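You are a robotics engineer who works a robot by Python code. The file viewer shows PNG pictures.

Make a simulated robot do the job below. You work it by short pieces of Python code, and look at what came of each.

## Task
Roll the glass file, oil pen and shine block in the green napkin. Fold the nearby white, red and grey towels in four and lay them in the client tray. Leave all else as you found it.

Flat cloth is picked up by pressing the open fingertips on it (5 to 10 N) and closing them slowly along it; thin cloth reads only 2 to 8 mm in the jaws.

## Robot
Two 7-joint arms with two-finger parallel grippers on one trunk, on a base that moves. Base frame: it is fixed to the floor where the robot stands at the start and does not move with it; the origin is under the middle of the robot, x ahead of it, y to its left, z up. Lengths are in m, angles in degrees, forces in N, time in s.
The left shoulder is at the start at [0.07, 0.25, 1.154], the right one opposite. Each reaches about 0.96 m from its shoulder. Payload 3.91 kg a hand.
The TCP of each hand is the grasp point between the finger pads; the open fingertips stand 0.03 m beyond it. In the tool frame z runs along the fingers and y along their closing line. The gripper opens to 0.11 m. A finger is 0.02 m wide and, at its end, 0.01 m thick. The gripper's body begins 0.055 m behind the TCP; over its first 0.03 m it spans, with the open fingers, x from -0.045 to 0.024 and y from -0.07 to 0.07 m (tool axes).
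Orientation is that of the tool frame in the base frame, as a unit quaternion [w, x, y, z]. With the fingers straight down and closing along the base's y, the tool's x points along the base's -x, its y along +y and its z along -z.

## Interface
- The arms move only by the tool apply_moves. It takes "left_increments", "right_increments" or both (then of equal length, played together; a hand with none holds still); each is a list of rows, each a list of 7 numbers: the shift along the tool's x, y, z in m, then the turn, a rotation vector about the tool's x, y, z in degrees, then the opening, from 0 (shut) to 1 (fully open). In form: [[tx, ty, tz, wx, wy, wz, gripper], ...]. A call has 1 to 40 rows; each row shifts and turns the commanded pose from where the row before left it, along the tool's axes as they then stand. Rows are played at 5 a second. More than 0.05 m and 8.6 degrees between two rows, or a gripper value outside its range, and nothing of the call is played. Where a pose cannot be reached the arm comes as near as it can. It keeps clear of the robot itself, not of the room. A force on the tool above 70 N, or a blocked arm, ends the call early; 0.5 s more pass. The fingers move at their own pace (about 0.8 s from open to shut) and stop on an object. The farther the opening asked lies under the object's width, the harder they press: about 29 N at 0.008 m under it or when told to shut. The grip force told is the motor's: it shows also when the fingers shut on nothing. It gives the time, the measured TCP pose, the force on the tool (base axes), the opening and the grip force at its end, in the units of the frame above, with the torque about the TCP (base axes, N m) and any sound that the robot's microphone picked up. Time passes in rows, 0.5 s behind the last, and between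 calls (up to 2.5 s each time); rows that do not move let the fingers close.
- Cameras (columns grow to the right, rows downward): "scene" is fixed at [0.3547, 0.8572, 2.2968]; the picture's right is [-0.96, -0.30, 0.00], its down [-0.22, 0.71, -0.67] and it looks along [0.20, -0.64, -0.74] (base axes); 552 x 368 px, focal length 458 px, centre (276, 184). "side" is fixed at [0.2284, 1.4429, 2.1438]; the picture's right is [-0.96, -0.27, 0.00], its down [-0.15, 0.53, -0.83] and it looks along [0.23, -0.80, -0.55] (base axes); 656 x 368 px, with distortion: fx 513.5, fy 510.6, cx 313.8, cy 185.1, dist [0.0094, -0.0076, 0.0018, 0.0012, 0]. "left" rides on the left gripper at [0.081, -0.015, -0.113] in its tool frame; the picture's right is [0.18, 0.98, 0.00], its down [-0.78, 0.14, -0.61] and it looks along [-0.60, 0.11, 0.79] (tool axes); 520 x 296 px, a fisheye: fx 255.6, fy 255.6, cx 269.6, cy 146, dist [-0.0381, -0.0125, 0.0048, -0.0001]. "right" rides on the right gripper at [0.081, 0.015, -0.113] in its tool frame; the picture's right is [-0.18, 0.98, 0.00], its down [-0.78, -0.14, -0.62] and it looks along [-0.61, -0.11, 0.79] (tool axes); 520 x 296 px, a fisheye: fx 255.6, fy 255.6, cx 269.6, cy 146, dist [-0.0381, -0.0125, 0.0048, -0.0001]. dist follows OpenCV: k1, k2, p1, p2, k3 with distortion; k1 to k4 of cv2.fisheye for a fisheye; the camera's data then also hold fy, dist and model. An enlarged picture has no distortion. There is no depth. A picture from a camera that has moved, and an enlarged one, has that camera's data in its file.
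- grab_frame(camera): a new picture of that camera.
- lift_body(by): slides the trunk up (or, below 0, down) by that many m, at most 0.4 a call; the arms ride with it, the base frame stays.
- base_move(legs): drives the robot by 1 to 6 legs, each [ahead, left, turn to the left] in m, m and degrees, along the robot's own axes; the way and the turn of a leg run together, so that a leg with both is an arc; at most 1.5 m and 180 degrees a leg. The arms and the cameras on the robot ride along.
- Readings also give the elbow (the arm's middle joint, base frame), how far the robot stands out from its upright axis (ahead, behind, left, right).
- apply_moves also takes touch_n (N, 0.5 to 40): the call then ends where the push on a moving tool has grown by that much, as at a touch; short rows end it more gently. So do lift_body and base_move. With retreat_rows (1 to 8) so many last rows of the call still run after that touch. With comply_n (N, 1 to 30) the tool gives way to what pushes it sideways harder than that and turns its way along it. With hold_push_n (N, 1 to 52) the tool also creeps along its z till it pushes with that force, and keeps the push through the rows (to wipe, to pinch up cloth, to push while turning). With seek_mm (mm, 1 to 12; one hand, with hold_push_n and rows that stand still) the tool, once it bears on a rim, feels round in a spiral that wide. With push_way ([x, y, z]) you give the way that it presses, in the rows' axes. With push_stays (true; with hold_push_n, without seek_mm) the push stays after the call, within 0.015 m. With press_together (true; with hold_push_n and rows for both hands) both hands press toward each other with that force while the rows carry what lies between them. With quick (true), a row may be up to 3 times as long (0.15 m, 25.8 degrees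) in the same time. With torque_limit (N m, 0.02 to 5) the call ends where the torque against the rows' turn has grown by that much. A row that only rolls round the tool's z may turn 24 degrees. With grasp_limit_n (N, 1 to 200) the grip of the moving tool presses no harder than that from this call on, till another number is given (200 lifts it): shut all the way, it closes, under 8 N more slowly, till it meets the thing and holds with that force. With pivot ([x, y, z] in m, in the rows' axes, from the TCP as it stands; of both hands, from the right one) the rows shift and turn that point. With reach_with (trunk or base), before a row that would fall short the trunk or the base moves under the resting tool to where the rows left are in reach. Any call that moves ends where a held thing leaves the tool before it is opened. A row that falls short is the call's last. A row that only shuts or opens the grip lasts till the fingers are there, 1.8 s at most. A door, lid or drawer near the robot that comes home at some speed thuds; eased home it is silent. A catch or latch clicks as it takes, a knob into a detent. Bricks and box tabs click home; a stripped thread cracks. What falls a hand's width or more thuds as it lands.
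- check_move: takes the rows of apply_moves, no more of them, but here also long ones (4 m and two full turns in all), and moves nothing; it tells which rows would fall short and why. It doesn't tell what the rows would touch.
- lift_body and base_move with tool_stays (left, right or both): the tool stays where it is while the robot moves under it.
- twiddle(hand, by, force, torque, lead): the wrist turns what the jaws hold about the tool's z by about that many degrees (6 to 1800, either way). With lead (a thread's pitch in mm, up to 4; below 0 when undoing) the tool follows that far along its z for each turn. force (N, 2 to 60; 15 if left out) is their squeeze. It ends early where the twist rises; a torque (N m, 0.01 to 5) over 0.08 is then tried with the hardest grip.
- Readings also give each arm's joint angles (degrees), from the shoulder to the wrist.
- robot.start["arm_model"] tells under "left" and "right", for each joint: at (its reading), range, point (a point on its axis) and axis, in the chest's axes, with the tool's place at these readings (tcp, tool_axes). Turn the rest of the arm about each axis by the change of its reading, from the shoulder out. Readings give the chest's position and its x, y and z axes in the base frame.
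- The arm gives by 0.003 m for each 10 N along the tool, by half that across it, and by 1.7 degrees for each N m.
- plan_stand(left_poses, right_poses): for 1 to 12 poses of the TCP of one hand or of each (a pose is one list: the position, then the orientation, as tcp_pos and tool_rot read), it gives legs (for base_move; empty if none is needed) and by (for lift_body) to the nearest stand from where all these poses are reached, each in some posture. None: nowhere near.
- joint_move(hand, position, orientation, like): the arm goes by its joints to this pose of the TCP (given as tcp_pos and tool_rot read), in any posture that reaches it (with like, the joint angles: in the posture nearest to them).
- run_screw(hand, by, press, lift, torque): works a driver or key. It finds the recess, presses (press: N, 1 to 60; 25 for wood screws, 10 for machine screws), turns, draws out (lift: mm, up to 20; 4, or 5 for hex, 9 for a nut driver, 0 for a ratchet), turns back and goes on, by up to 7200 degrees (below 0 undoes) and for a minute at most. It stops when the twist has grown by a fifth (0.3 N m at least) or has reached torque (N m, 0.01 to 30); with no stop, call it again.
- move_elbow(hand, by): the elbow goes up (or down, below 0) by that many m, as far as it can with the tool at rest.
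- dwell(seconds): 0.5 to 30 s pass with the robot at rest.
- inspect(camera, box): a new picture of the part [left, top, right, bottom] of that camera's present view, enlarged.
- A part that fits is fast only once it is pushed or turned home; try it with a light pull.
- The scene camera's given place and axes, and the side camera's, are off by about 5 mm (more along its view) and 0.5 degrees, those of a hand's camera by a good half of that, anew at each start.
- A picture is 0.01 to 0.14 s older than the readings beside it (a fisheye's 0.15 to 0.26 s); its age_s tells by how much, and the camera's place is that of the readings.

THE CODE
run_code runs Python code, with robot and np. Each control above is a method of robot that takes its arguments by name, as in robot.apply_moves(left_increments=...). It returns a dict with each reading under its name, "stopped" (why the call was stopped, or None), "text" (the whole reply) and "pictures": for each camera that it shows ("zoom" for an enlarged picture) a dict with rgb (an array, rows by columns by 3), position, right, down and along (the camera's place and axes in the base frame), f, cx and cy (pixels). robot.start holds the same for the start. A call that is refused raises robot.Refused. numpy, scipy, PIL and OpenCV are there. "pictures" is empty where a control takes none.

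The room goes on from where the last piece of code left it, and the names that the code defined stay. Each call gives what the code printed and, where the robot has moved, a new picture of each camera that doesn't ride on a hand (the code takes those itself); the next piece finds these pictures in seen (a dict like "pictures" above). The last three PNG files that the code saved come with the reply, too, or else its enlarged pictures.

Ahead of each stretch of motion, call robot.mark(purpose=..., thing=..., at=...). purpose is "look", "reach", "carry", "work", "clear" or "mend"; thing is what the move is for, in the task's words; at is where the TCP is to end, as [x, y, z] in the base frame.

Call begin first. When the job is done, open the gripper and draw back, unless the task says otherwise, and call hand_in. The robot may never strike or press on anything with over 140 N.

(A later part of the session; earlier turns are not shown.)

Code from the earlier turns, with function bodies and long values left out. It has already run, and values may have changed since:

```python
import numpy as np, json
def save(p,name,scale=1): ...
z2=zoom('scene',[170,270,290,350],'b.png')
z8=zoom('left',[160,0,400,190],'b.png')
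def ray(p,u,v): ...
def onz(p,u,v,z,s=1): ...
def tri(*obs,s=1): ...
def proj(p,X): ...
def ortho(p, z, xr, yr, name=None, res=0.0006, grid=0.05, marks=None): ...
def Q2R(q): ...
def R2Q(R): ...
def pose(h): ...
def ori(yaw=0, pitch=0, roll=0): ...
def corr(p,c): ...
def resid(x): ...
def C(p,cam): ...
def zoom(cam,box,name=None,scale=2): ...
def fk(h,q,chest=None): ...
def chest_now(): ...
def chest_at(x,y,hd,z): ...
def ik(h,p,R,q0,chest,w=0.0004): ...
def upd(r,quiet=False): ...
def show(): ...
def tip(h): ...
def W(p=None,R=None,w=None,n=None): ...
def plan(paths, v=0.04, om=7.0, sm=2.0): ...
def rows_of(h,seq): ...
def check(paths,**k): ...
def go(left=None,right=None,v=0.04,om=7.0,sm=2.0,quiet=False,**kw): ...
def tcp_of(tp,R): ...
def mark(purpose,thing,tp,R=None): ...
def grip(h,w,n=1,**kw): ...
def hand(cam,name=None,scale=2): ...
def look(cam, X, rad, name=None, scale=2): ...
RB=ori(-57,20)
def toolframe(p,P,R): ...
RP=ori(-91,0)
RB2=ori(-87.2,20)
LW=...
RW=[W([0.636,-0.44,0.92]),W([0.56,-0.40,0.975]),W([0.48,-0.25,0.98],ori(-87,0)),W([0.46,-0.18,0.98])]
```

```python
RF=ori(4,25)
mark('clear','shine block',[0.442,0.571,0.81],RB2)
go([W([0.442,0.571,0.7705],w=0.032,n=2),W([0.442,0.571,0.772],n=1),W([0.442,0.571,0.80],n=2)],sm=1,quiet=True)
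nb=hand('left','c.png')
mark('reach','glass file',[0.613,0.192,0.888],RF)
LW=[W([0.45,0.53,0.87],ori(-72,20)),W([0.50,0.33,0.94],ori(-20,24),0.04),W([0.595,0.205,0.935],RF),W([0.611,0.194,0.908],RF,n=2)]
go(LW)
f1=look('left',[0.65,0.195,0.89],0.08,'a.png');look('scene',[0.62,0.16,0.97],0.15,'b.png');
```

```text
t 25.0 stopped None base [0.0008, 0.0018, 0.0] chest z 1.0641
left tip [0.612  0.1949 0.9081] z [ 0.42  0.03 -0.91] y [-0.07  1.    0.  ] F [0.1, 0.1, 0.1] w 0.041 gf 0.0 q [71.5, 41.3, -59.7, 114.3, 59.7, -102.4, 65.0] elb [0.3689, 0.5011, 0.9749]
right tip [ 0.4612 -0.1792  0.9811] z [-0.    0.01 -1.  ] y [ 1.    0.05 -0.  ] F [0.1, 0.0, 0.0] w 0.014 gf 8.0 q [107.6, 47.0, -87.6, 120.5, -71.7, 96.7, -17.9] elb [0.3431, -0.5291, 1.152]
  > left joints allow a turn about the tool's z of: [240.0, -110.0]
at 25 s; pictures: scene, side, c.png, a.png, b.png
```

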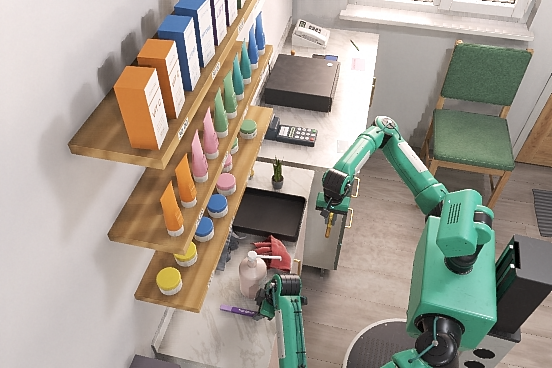

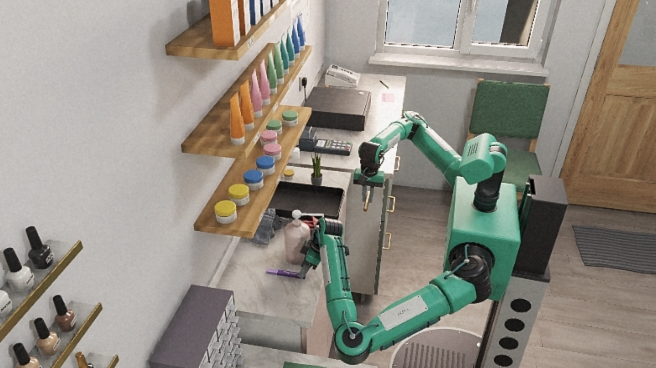

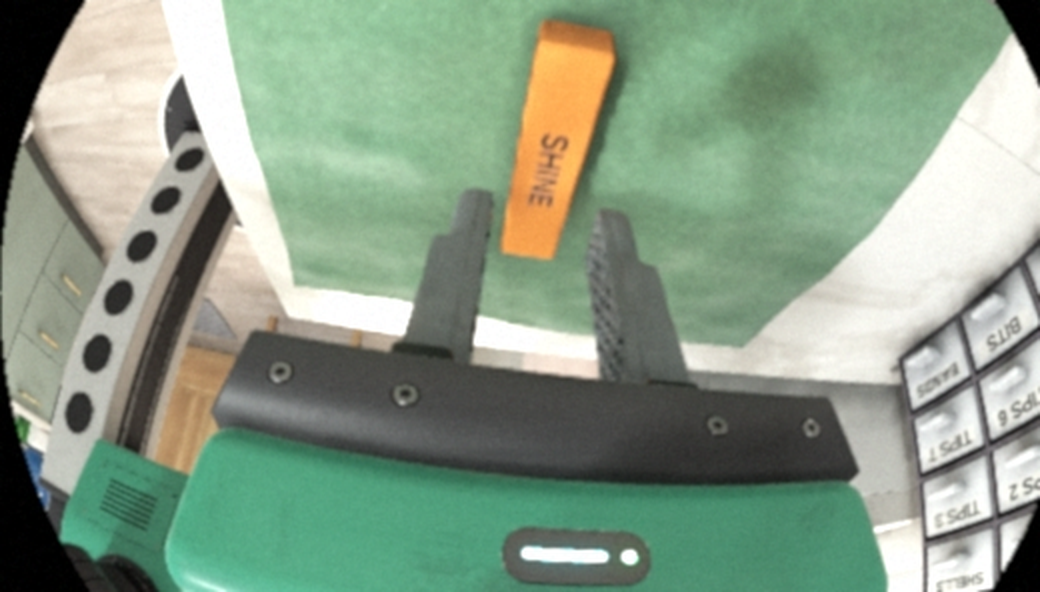

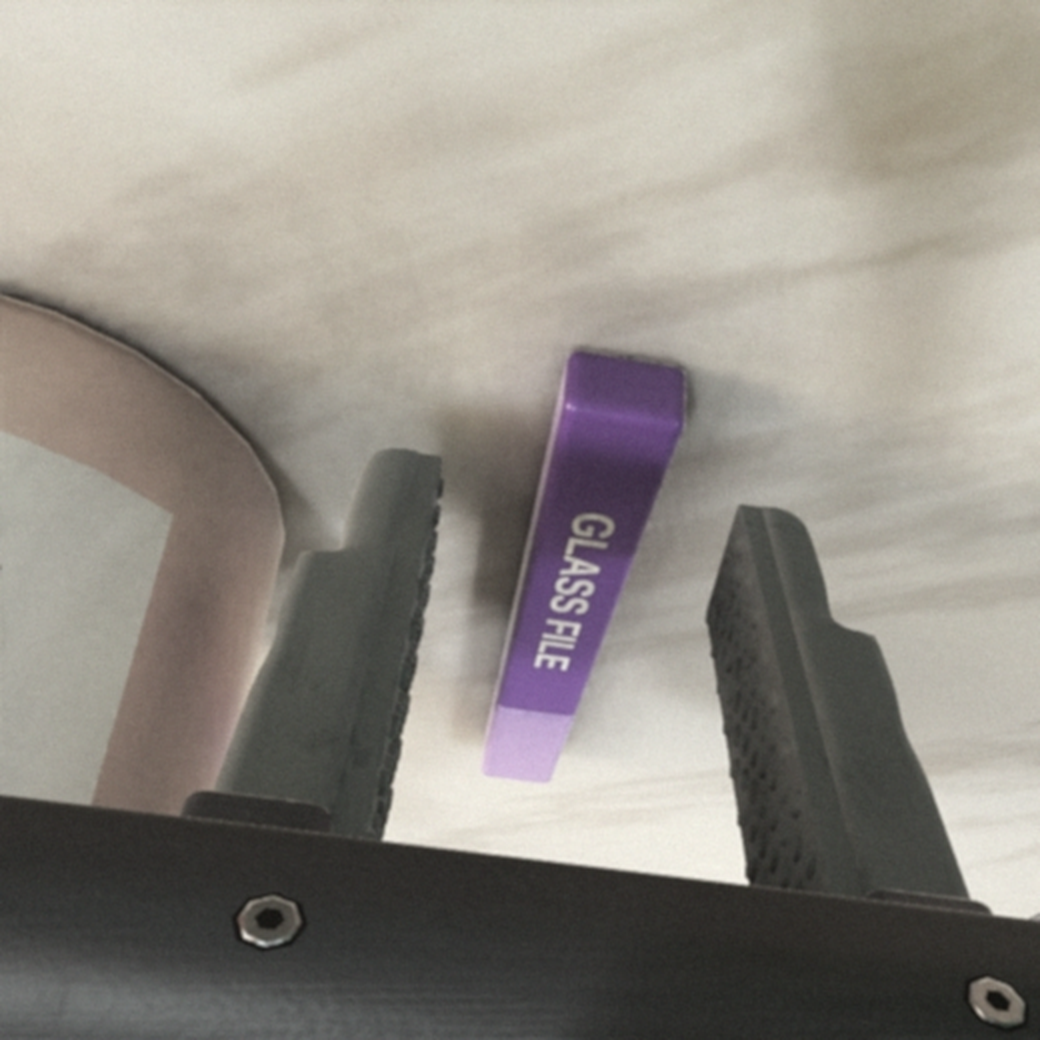

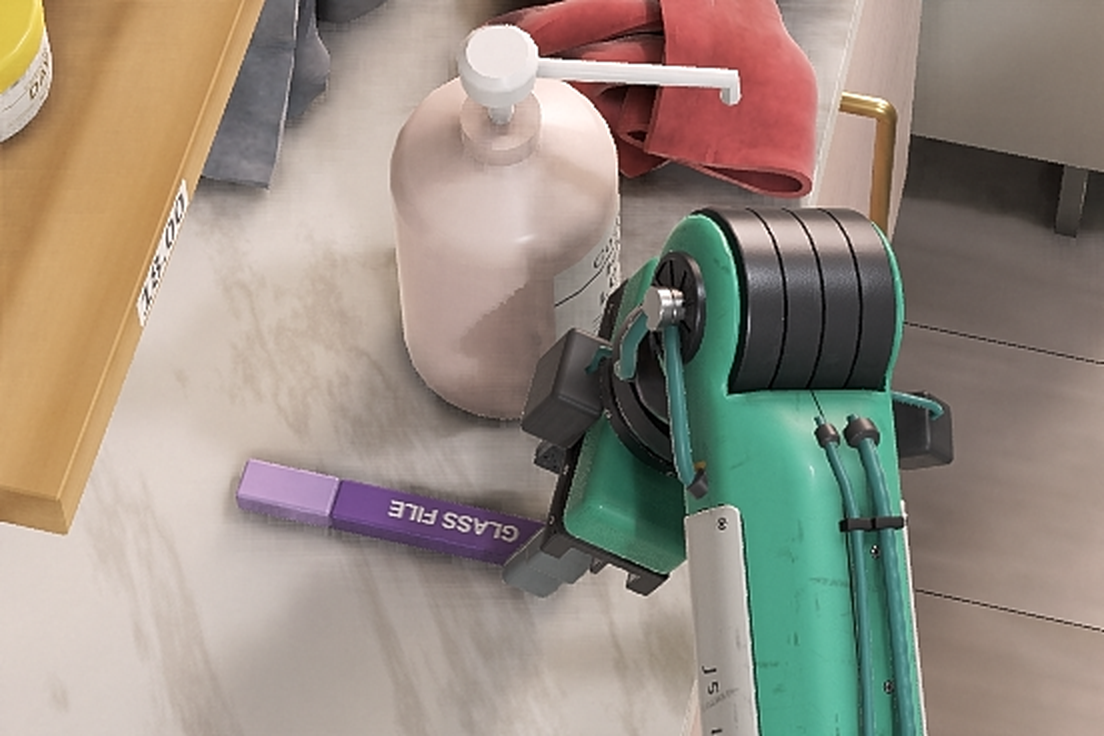

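```python
print(tri((f1,564,405),(z2,843,395),s=2),tri((f1,683,422),(z2,833,432),s=2),tri((f1,484,774),(z2,473,315),s=2),tri((f1,551,781),(z2,462,352),s=2))
print([onz(f1,u,v,0.893,s=2) for u,v in [(564,405),(683,422),(484,774),(551,781)]],onz(f1,685,366,0.881,s=2))
print('block',[onz(nb,u,v,0.782,s=2) for u,v in [(536,47),(616,62),(502,252),(553,260)]])
print('napkin',tri((nb,294,286),(z8,194,105),s=2),tri((nb,745,346),(z8,228,738),s=2))
```

```text
(array([0.6028, 0.1885, 0.8958]), [0.0016, 0.0016]) (array([0.6007, 0.2046, 0.8972]), [0.0027, 0.0027]) (array([0.7414, 0.1989, 0.8958]), [0.0022, 0.0022]) (array([0.7391, 0.2149, 0.8964]), [0.0031, 0.0031])
[array([0.6044, 0.19  , 0.893 ]), array([0.6024, 0.2074, 0.893 ]), array([0.745 , 0.2013, 0.893 ]), array([0.7425, 0.2183, 0.893 ])] [0.6036 0.2078 0.881 ]
block [array([0.4283, 0.623 , 0.782 ]), array([0.4508, 0.6241, 0.782 ]), array([0.4343, 0.5261, 0.782 ]), array([0.4557, 0.5268, 0.782 ])]
napkin (array([0.3225, 0.4474, 0.7708]), [0.001, 0.001]) (array([0.5913, 0.4602, 0.7689]), [0.0018, 0.0018])
at 25 s; pictures: none, as the robot has not moved
```

```python
RF=ori(4.4,25)
go([W([0.614,0.1970,0.8885],RF,0.032)],v=0.008,touch_n=3)
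grip('left',0.0,grasp_limit_n=14)
fz=tip('left')[2]
```

```text
t 26.7 stopped None base [0.0008, 0.0018, 0.0] chest z 1.0641
left tip [0.6141 0.1976 0.8883] z [ 0.42  0.04 -0.91] y [-0.08  1.    0.  ] F [0.5, 0.0, 0.0] w 0.0309 gf 0.0 q [69.6, 41.8, -60.6, 114.4, 57.6, -100.7, 65.2] elb [0.3641, 0.503, 0.9659]
right tip [ 0.4612 -0.1792  0.9811] z [-0.    0.01 -1.  ] y [ 1.    0.05 -0.  ] F [0.0, -0.1, 0.1] w 0.014 gf 8.3 q [107.6, 47.0, -87.6, 120.5, -71.7, 96.7, -17.9] elb [0.3431, -0.5291, 1.152]
  > left joints allow a turn about the tool's z of: [250.0, -120.0]
t 27.7 stopped None base [0.0008, 0.0018, 0.0] chest z 1.0641
left tip [0.614  0.1971 0.8885] z [ 0.42  0.04 -0.91] y [-0.08  1.    0.  ] F [-0.3, -0.1, 0.1] w 0.0173 gf 13.6 q [69.7, 41.6, -60.6, 114.2, 57.7, -100.9, 65.2] elb [0.3651, 0.503, 0.9659]
right tip [ 0.4611 -0.1792  0.9812] z [-0.    0.01 -1.  ] y [ 1.    0.05 -0.  ] F [0.1, 0.0, 0.0] w 0.014 gf 7.7 q [107.6, 47.0, -87.6, 120.5, -71.7, 96.7, -17.9] elb [0.3431, -0.5291, 1.152]
  > left joints allow a turn about the tool's z of: [250.0, -120.0]
at 28 s; pictures: scene, side
```

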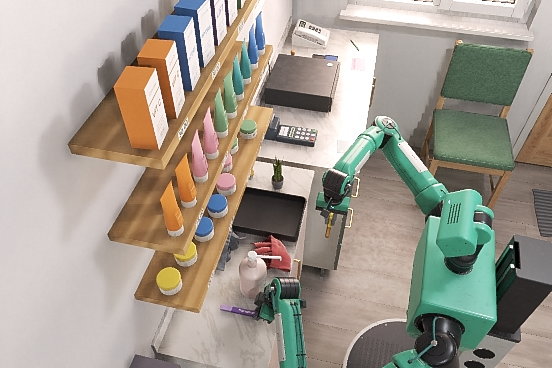

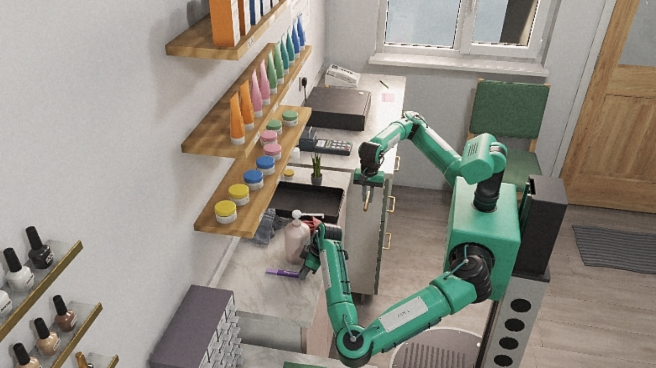

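```python
RF2=ori(-87.2,25)
LW=[W([0.61,0.205,0.915],RF,n=2),W([0.53,0.36,0.935],ori(-18,25)),W([0.44,0.57,0.88],ori(-72,25)),W([0.415,0.638,0.815],RF2),W([0.415,0.639,0.79],RF2,n=2)]
mark('carry','glass file',[0.416,0.639,0.772],RF2)
go(LW,v=0.035)
f2=look('left',[0.43,0.585,0.78],0.08,'a.png')
```

```text
t 33.3 stopped None base [0.0008, 0.0018, 0.0] chest z 1.0637
left tip [0.4173 0.6399 0.788 ] z [ 0.02 -0.43 -0.9 ] y [1.   0.05 0.  ] F [0.2, 0.0, -0.4] w 0.0172 gf 13.1 q [47.9, 95.4, -63.6, 85.1, 120.6, -79.1, -103.4] elb [0.061, 0.6502, 1.084]
right tip [ 0.4612 -0.1783  0.9812] z [-0.  0. -1.] y [ 1.    0.05 -0.  ] F [0.1, -0.2, 0.1] w 0.014 gf 8.5 q [107.6, 47.0, -87.6, 120.4, -71.7, 96.7, -18.1] elb [0.3441, -0.5288, 1.1519]
  > left joints allow a turn about the tool's z of: [70.0, -270.0]
at 33 s; pictures: scene, side, a.png
```

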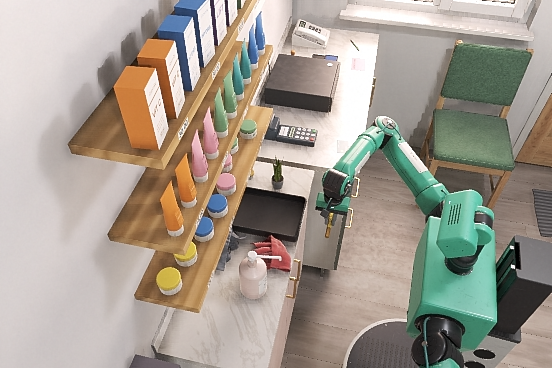

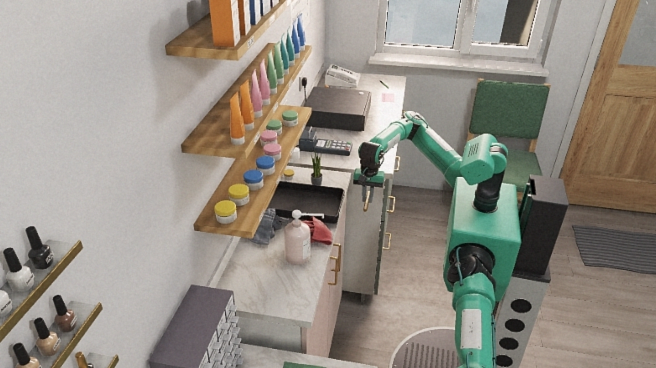

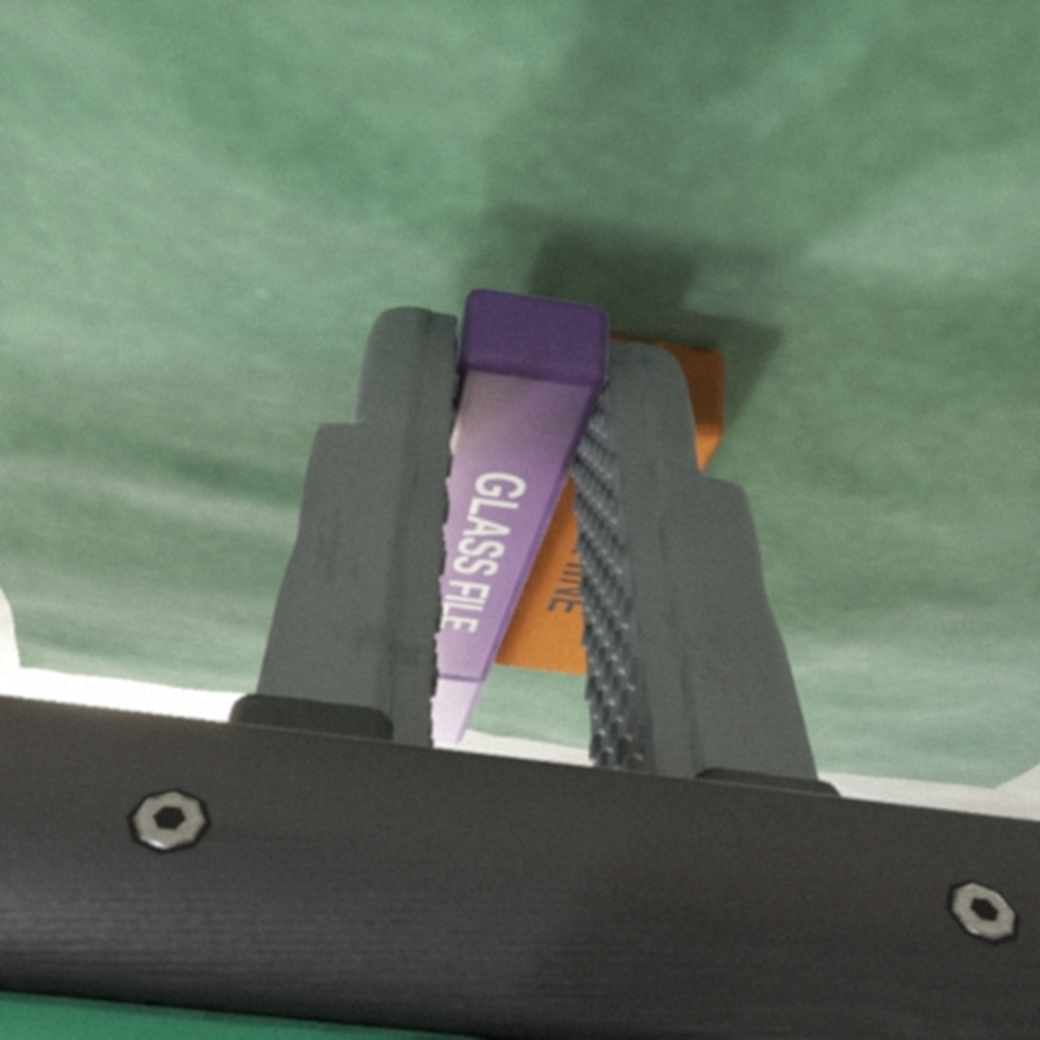

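```python
print('file +x edge',onz(f2,606,385,0.7935,s=2),onz(f2,462,741,0.7935,s=2),'block +x top corner',onz(f2,724,432,0.782,s=2),'block far edge',onz(f2,500,664,0.782,s=2))
go([W([0.4160,0.6395,0.767],RF2)],v=0.006,touch_n=2)
```

```text
file +x edge [0.4277 0.6497 0.7935] [0.4342 0.5094 0.7935] block +x top corner [0.4511 0.6278 0.782 ] block far edge [0.438  0.5287 0.782 ]
t 35.1 stopped stopped in row 6 (left hand): the force on the tool changed by as much as was asked; the commanded pose now lies on the row's line, as far along as the tool got base [0.0008, 0.0018, 0.0] chest z 1.0637
left tip [0.4163 0.6394 0.7699] z [ 0.02 -0.42 -0.91] y [1.   0.04 0.  ] F [0.0, 0.0, -0.2] w 0.0172 gf 13.7 q [46.7, 94.8, -64.7, 84.9, 120.4, -77.1, -104.0] elb [0.065, 0.6501, 1.0809]
right tip [ 0.4612 -0.1782  0.9811] z [-0.  0. -1.] y [ 1.    0.05 -0.  ] F [0.1, -0.1, 0.0] w 0.014 gf 8.5 q [107.6, 47.0, -87.6, 120.3, -71.7, 96.7, -18.0] elb [0.3441, -0.5288, 1.1519]
  > left joints allow a turn about the tool's z of: [60.0, -270.0]
  > stopped in row 6 (left hand): the force on the tool changed by as much as was asked; the commanded pose now lies on the row's line, as far along as the tool got
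at 35 s; pictures: scene, side
```

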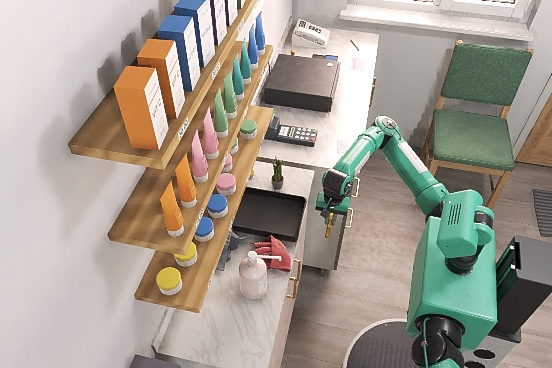

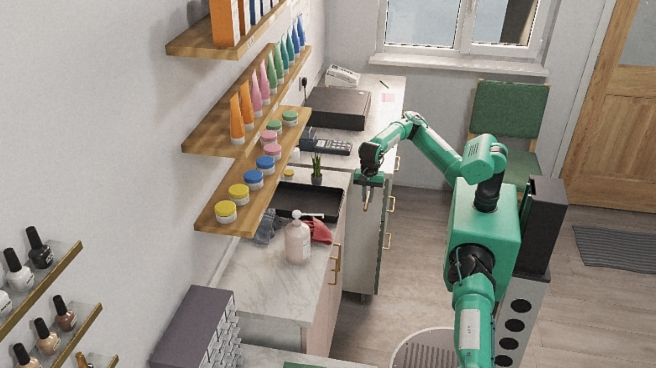

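```python
mark('clear','glass file',[0.37,0.74,0.88],ori(-87.2,10))
go([W([0.4163,0.640,0.7712],w=0.028,n=2),W([0.4163,0.641,0.773],n=1),W([0.415,0.655,0.81],n=2),W([0.37,0.76,0.88],ori(-87.2,10),0.035)],sm=1.5)
n3=look('left',[0.43,0.575,0.78],0.12,'a.png')
mark('carry','oil pen',[0.33,0.42,0.98],RP)
upd(robot.base_move(legs=[[-0.13,0.60,0]],tool_stays='left'))
```

```text
t 37.6 stopped None base [0.0008, 0.0018, 0.0] chest z 1.0637
left tip [0.3693 0.7604 0.8799] z [ 0.   -0.18 -0.98] y [ 1.    0.05 -0.  ] F [0.1, -0.1, -0.1] w 0.0342 gf 0.0 q [49.6, 101.6, -54.8, 78.1, 108.0, -90.4, -108.5] elb [0.0281, 0.645, 1.1151]
right tip [ 0.4613 -0.1783  0.9812] z [-0.  0. -1.] y [ 1.    0.05 -0.  ] F [0.0, -0.2, -0.2] w 0.014 gf 8.4 q [107.5, 47.0, -87.6, 120.3, -71.7, 96.7, -18.1] elb [0.3441, -0.5291, 1.1511]
  > left joints allow a turn about the tool's z of: [60.0, -280.0]
t 50.4 stopped None base [-0.1319, 0.6067, -0.0] chest z 1.0634
left tip [0.3678 0.7629 0.8804] z [ 0.01 -0.18 -0.98] y [1.   0.06 0.  ] F [0.0, 0.2, 0.3] w 0.0342 gf 0.0 q [66.3, 42.4, -55.2, 118.7, 85.5, -104.2, -16.4] elb [0.2231, 1.112, 0.9511]
right tip [0.3301 0.4253 0.981 ] z [-0.    0.01 -1.  ] y [ 1.    0.05 -0.  ] F [0.1, -0.4, -0.3] w 0.014 gf 7.8 q [107.7, 47.0, -87.5, 120.5, -71.6, 96.7, -17.9] elb [0.2131, 0.0751, 1.1519]
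at 50 s; pictures: scene, side, a.png
```

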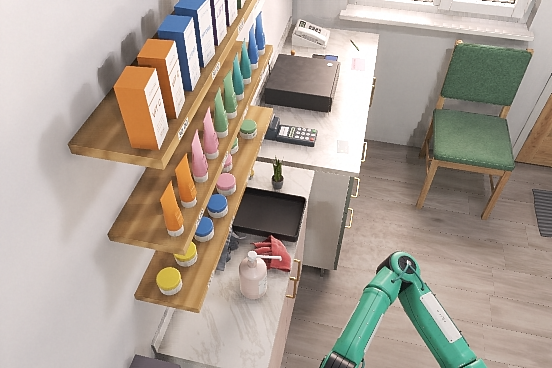

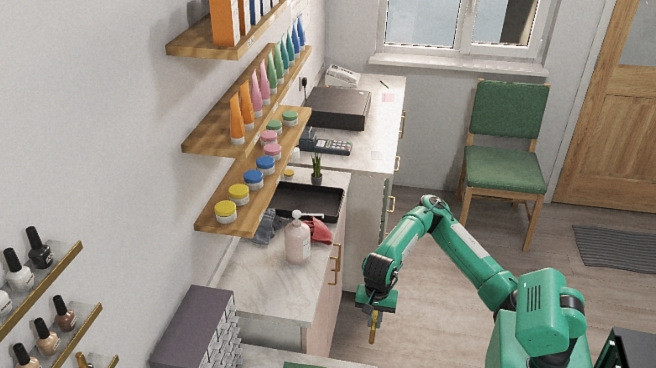

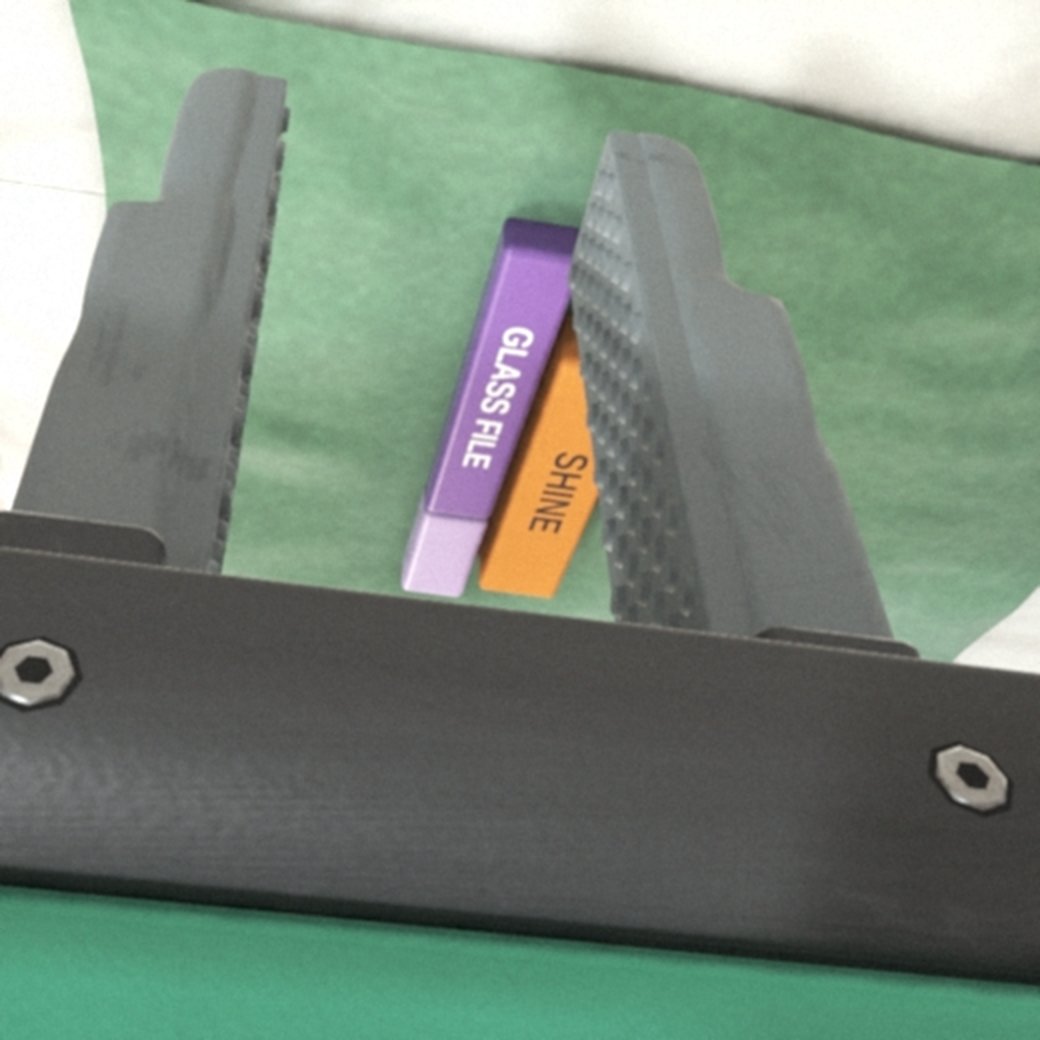

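```python
n4=look('left',[0.43,0.575,0.78],0.12,'a.png')
RP2=ori(92.8,0)
tp=np.array([0.40,0.44,0.92])
sol_=ik('right',np.array(tcp_of(tp,RP2)),RP2,[85,45,-80,110,90,-100,-20],chest_now());print(sol_)
mark('carry','oil pen',[0.419,0.578,0.785],RP2)
try:
    upd(robot.joint_move(hand='right',position=tcp_of(tp,RP2),orientation=R2Q(RP2),like=[float(x) for x in sol_[0]]))
except robot.Refused as e: print('refused',e)
hand('right','b.png');
```

```text
(array([  89.,   41.,  -77.,  110.,   94., -102.,  -23.]), 0.0, 0.0, array([0.256, 0.107, 1.062]))
refused it found no way there; nothing moved
at 50 s; pictures: scene, side, a.png, b.png
```

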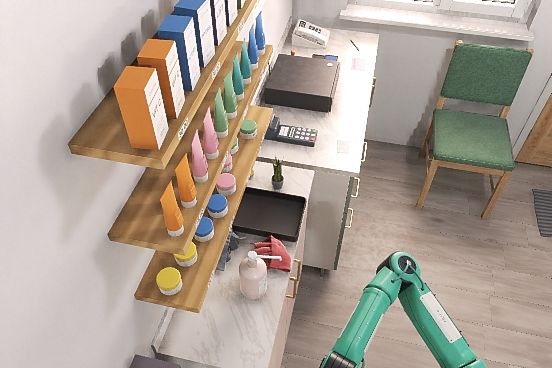

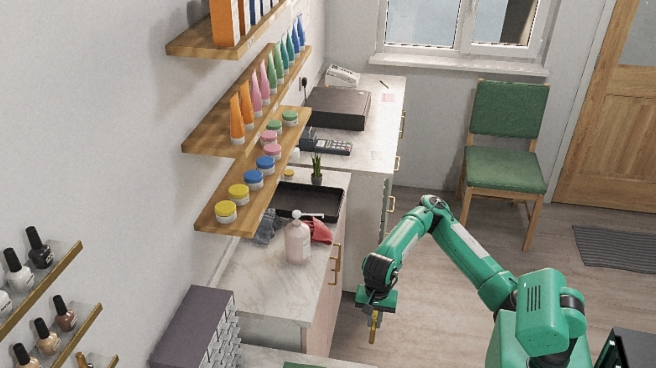

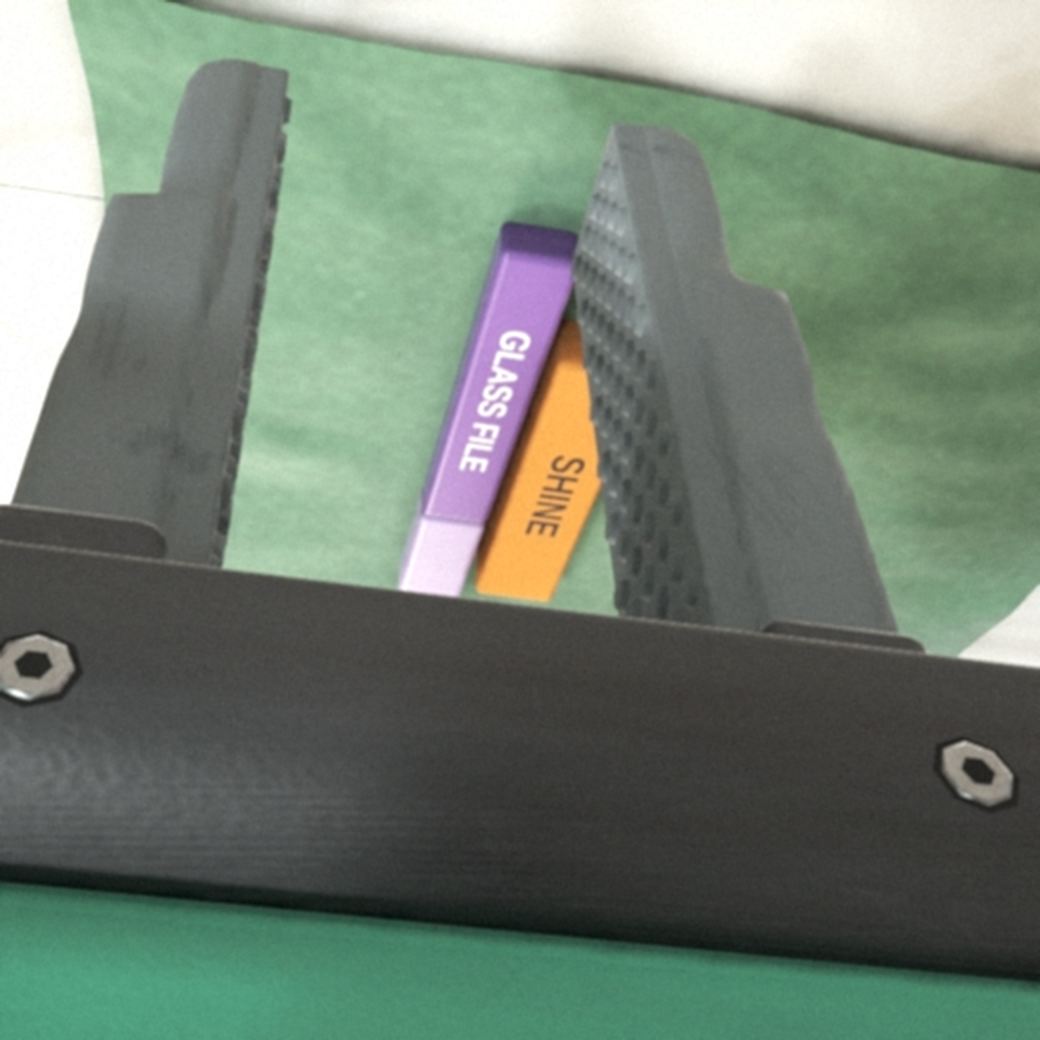

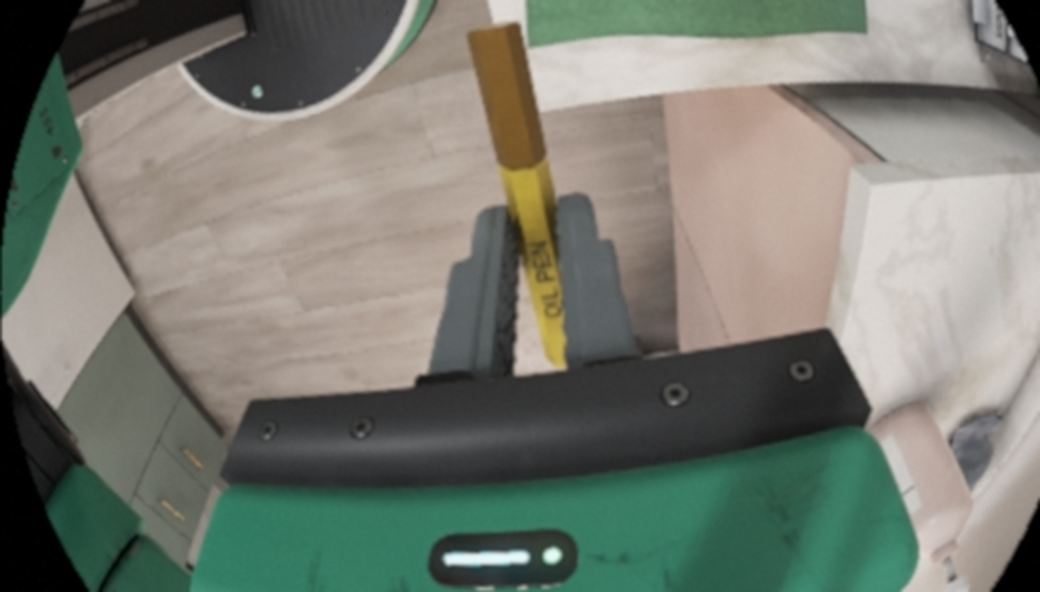

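```python
print(onz(n3,552,597,0.782,s=2),onz(n4,549,601,0.782,s=2))
RP2=ori(-87.2,0)
RW=[W([0.40,0.53,0.87],RP2),W([0.419,0.575,0.815],RP2),W([0.419,0.577,0.797],RP2,n=2)]
check({'right':RW})
mark('carry','oil pen',[0.419,0.577,0.784],RP2)
go(right=RW,v=0.035)
q1=look('right',[0.425,0.58,0.78],0.09,'a.png');q2=look('left',[0.425,0.58,0.79],0.08,'b.png')
```

```text
[0.4534 0.5366 0.782 ] [0.4535 0.5345 0.782 ]
11 rows: every row is in reach
t 53.1 stopped None base [-0.1319, 0.6066, -0.0] chest z 1.0641
left tip [0.3679 0.7637 0.8802] z [ 0.01 -0.18 -0.98] y [1.   0.06 0.  ] F [0.0, 0.0, 0.0] w 0.0342 gf 0.1 q [66.3, 42.5, -55.2, 118.8, 85.5, -104.1, -16.4] elb [0.2231, 1.112, 0.952]
right tip [0.4188 0.5772 0.7964] z [-0.  0. -1.] y [ 1.    0.05 -0.  ] F [-0.1, -0.1, 0.0] w 0.014 gf 8.5 q [90.9, 22.0, -97.9, 99.7, -90.6, 82.4, -15.2] elb [0.3171, 0.2228, 1.068]
  > right joints allow a turn about the tool's z of: [190.0, -150.0]
at 53 s; pictures: scene, side, a.png, b.png
```

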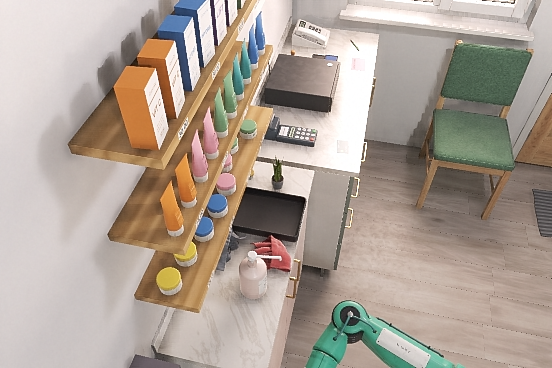

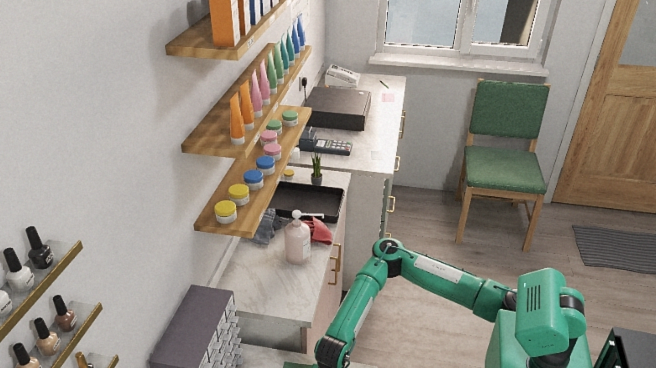

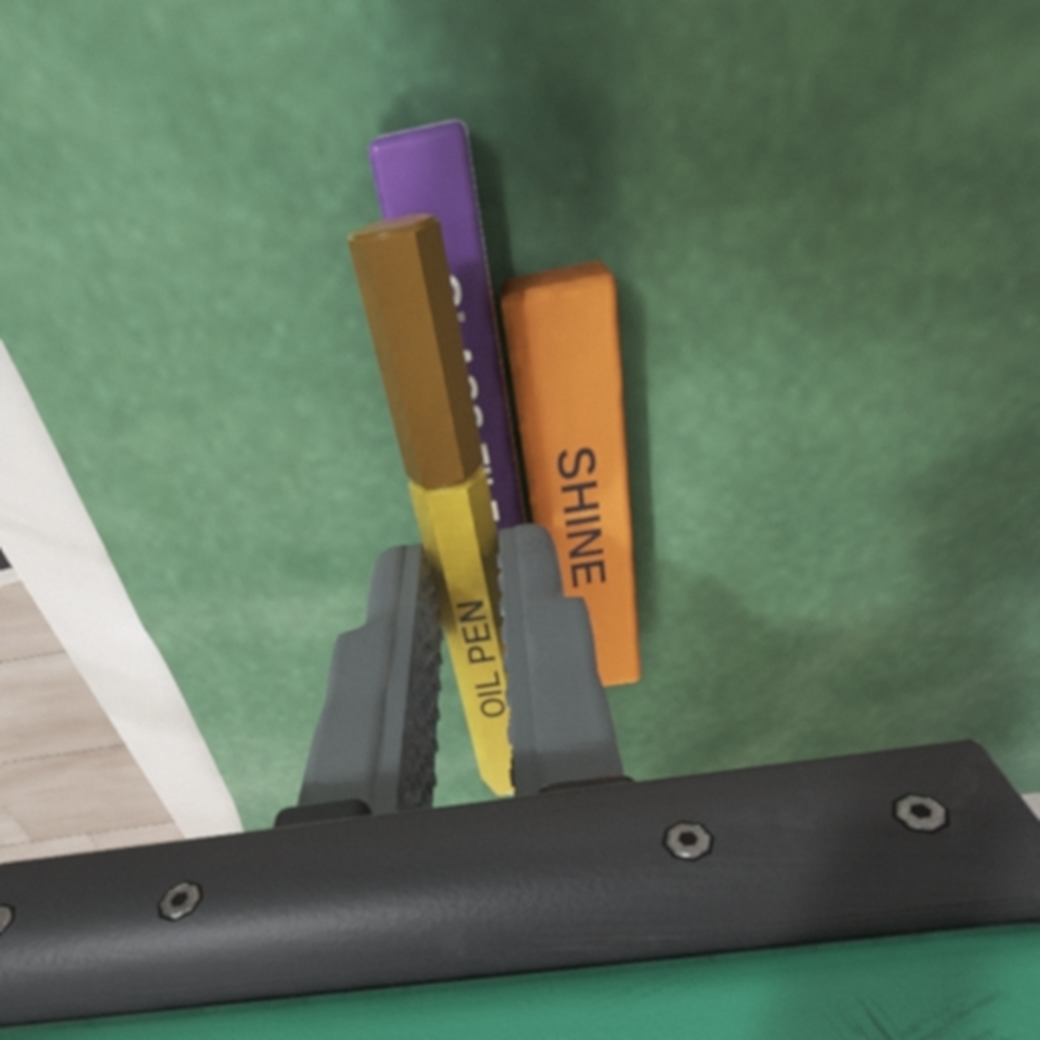

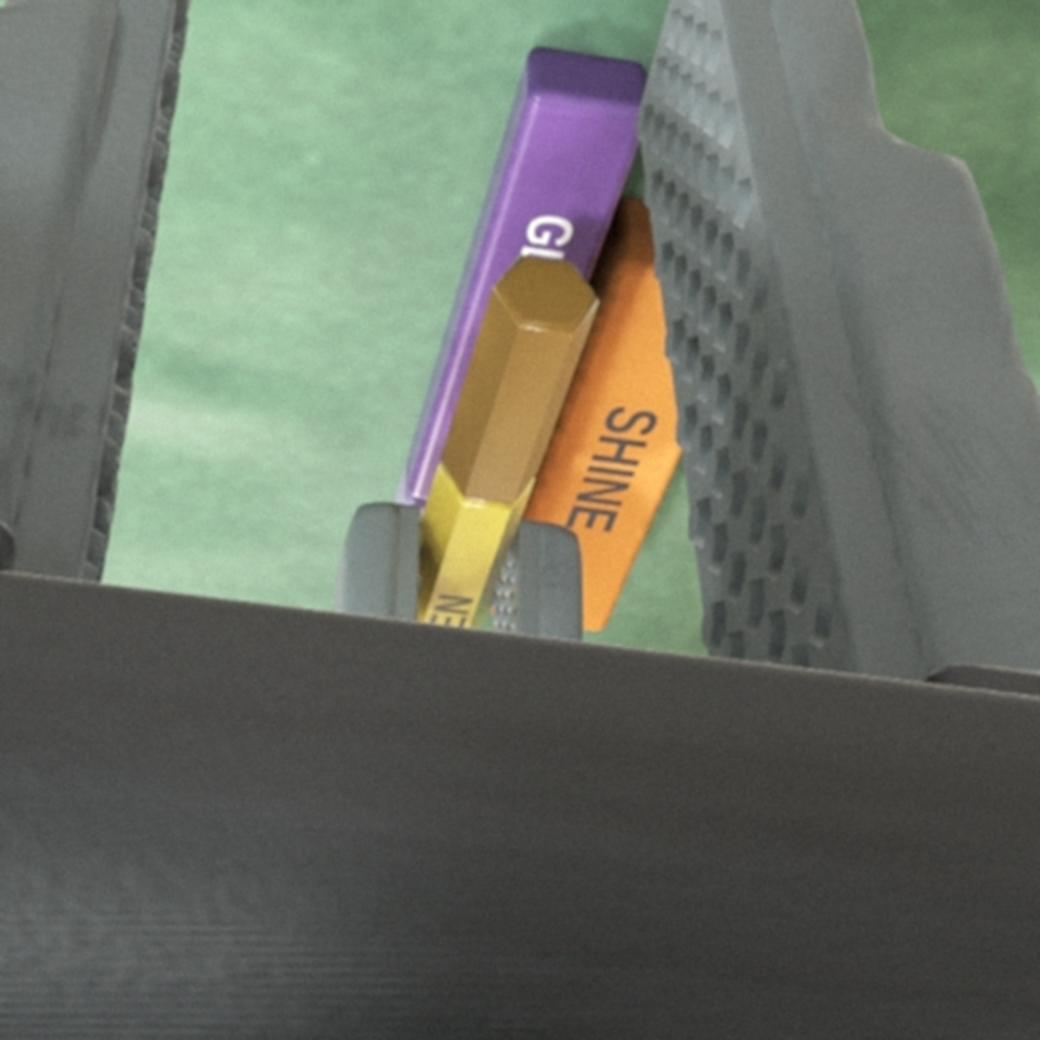

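```python
print('right: file',onz(q1,420,137,0.777,s=2),'pen',onz(q1,396,226,0.800,s=2),'block',onz(q1,503,295,0.781,s=2),onz(q1,614,275,0.781,s=2),onz(q1,639,682,0.781,s=2))
print('left: file',onz(q2,585,105,0.777,s=2),'pen',onz(q2,546,294,0.800,s=2),'block',onz(q2,603,630,0.781,s=2))
print(tri((q1,396,226),(q2,546,294),s=2),tri((q1,420,137),(q2,585,105),s=2),tri((q1,639,682),(q2,603,630),s=2))
```

```text
right: file [0.4185 0.6514 0.777 ] pen [0.4144 0.6419 0.8   ] block [0.43   0.6259 0.781 ] [0.4504 0.6266 0.781 ] [0.4552 0.5305 0.781 ]
left: file [0.4141 0.6573 0.777 ] pen [0.4125 0.6419 0.8   ] block [0.454  0.5343 0.781 ]
(array([0.4135, 0.6414, 0.7991]), [0.0008, 0.0008]) (array([0.4172, 0.6507, 0.7693]), [0.0009, 0.0009]) (array([0.4563, 0.5263, 0.7757]), [0.0003, 0.0003])
at 53 s; pictures: none, as the robot has not moved
```

```python
go(right=[W([0.4235,0.578,0.788]),W([0.4235,0.578,0.776])],v=0.005,touch_n=1.8)
q1=look('right',[0.425,0.58,0.78],0.09,'a.png');q2=look('left',[0.425,0.58,0.79],0.08,'b.png')
```

```text
t 54.8 stopped None base [-0.1319, 0.6066, -0.0] chest z 1.0641
left tip [0.3679 0.7636 0.8802] z [ 0.01 -0.18 -0.98] y [1.   0.06 0.  ] F [-0.1, -0.1, 0.0] w 0.0342 gf 0.0 q [66.3, 42.5, -55.2, 118.8, 85.5, -104.1, -16.4] elb [0.2231, 1.112, 0.952]
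right tip [0.4232 0.5783 0.7759] z [-0.  0. -1.] y [ 1.    0.05 -0.  ] F [0.1, -0.3, 0.0] w 0.014 gf 7.8 q [89.3, 21.5, -98.8, 98.4, -92.2, 81.1, -15.7] elb [0.318, 0.2259, 1.056]
  > right joints allow a turn about the tool's z of: [190.0, -150.0]
at 55 s; pictures: scene, side, a.png, b.png
```

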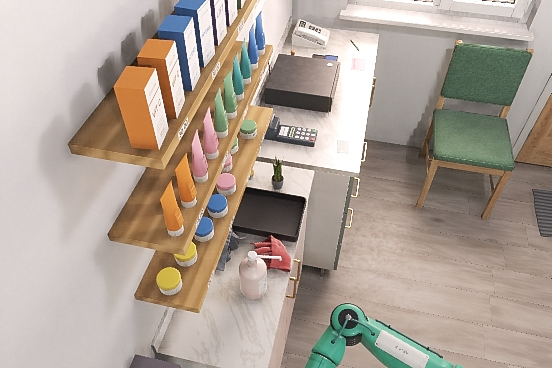

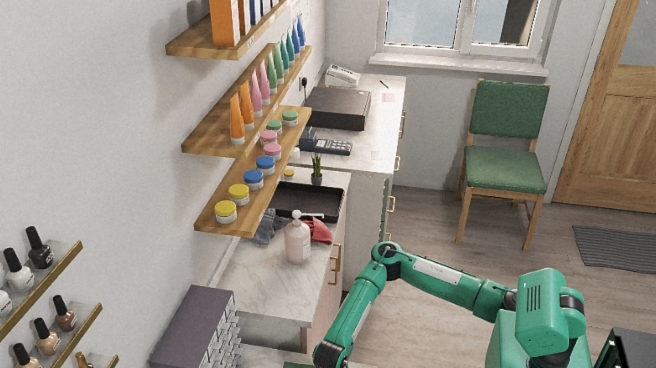

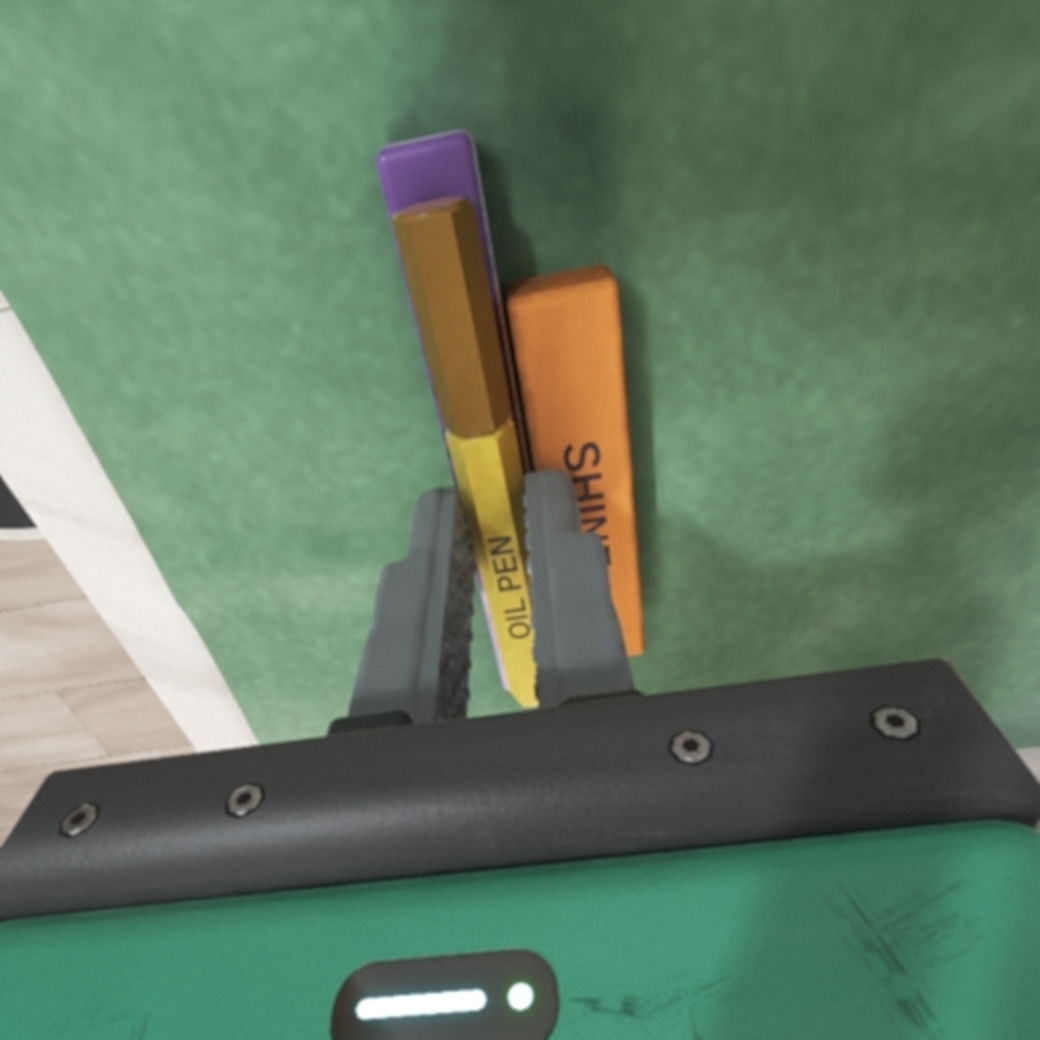

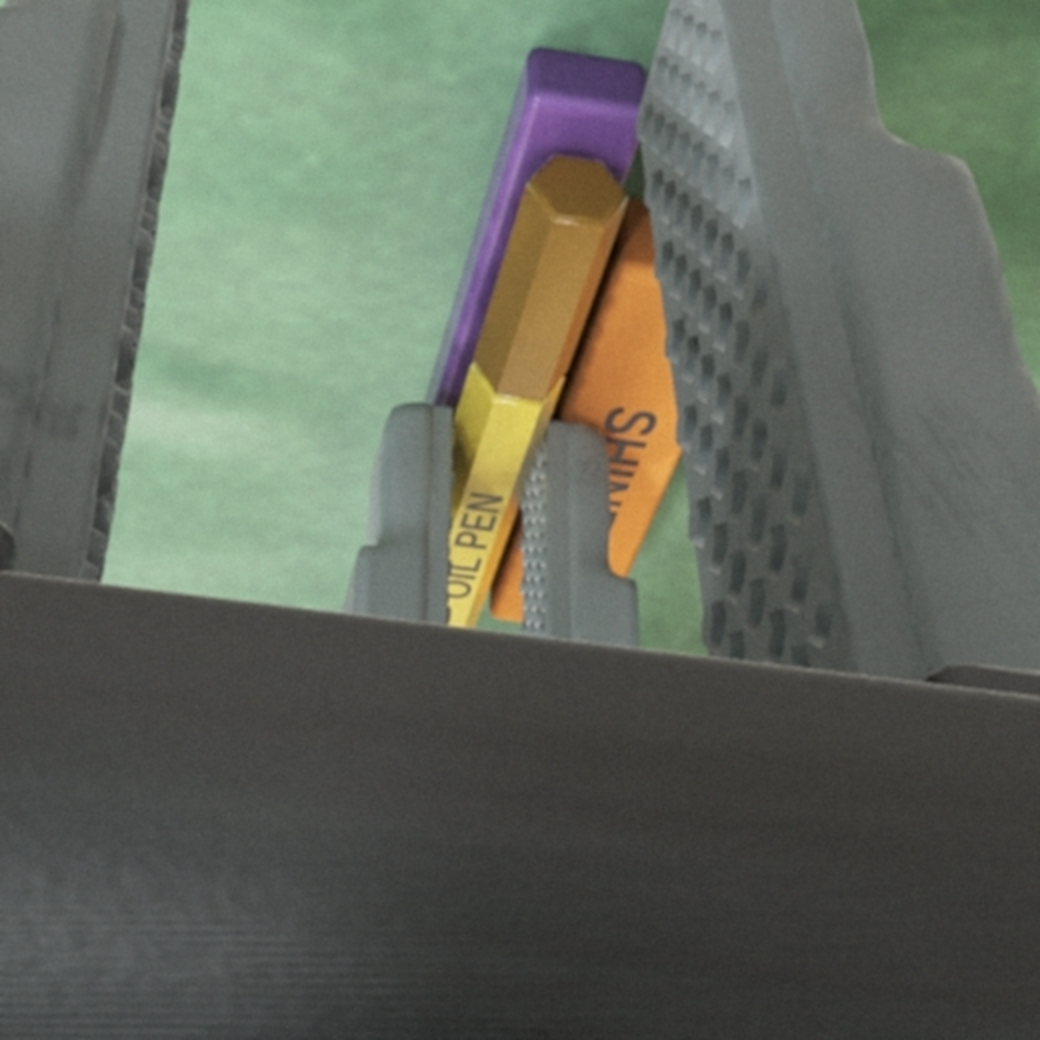

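```python
mark('clear','oil pen',[0.423,0.578,0.81],RP2)
go(right=[W([0.4235,0.578,0.7752],w=0.022,n=3),W([0.4235,0.578,0.777],w=0.026,n=1),W([0.4235,0.578,0.805],n=2)],sm=1,quiet=True)
RN=ori(-87.2,0)
LW=[W([0.35,0.72,0.83],RN,0.035),W([0.3395,0.674,0.78],RN),W([0.3395,0.674,0.772],n=1)]
RW=[W([0.37,0.50,0.815],RN,0.035),W([0.3465,0.482,0.78],RN),W([0.3465,0.482,0.772],n=1)]
check({'left':LW,'right':RW},v=0.03)
mark('reach','green napkin',[0.3395,0.674,0.76],RN)
go(LW,RW,v=0.03)
e1=look('left',[0.36,0.62,0.76],0.14,'a.png');e2=look('right',[0.35,0.49,0.76],0.08,'b.png')
```

```text
9 rows: every row is in reach
t 59.9 stopped None base [-0.1319, 0.6066, -0.0] chest z 1.0625
left tip [0.339  0.6749 0.7712] z [ 0.  0. -1.] y [1.   0.05 0.  ] F [0.2, -0.3, 0.4] w 0.0342 gf 0.0 q [70.7, 30.1, -79.5, 116.3, 75.0, -97.7, -3.4] elb [0.275, 1.0381, 0.949]
right tip [0.3473 0.4835 0.7714] z [ 0.01  0.   -1.  ] y [1.   0.05 0.01] F [0.0, -0.1, 0.0] w 0.0351 gf 0.0 q [89.9, 37.5, -101.2, 118.5, -96.0, 80.1, -11.4] elb [0.268, 0.126, 1.0581]
  > left joints allow a turn about the tool's z of: [170.0, -180.0]
  > right joints allow a turn about the tool's z of: [180.0, -160.0]
at 60 s; pictures: scene, side, a.png, b.png
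```

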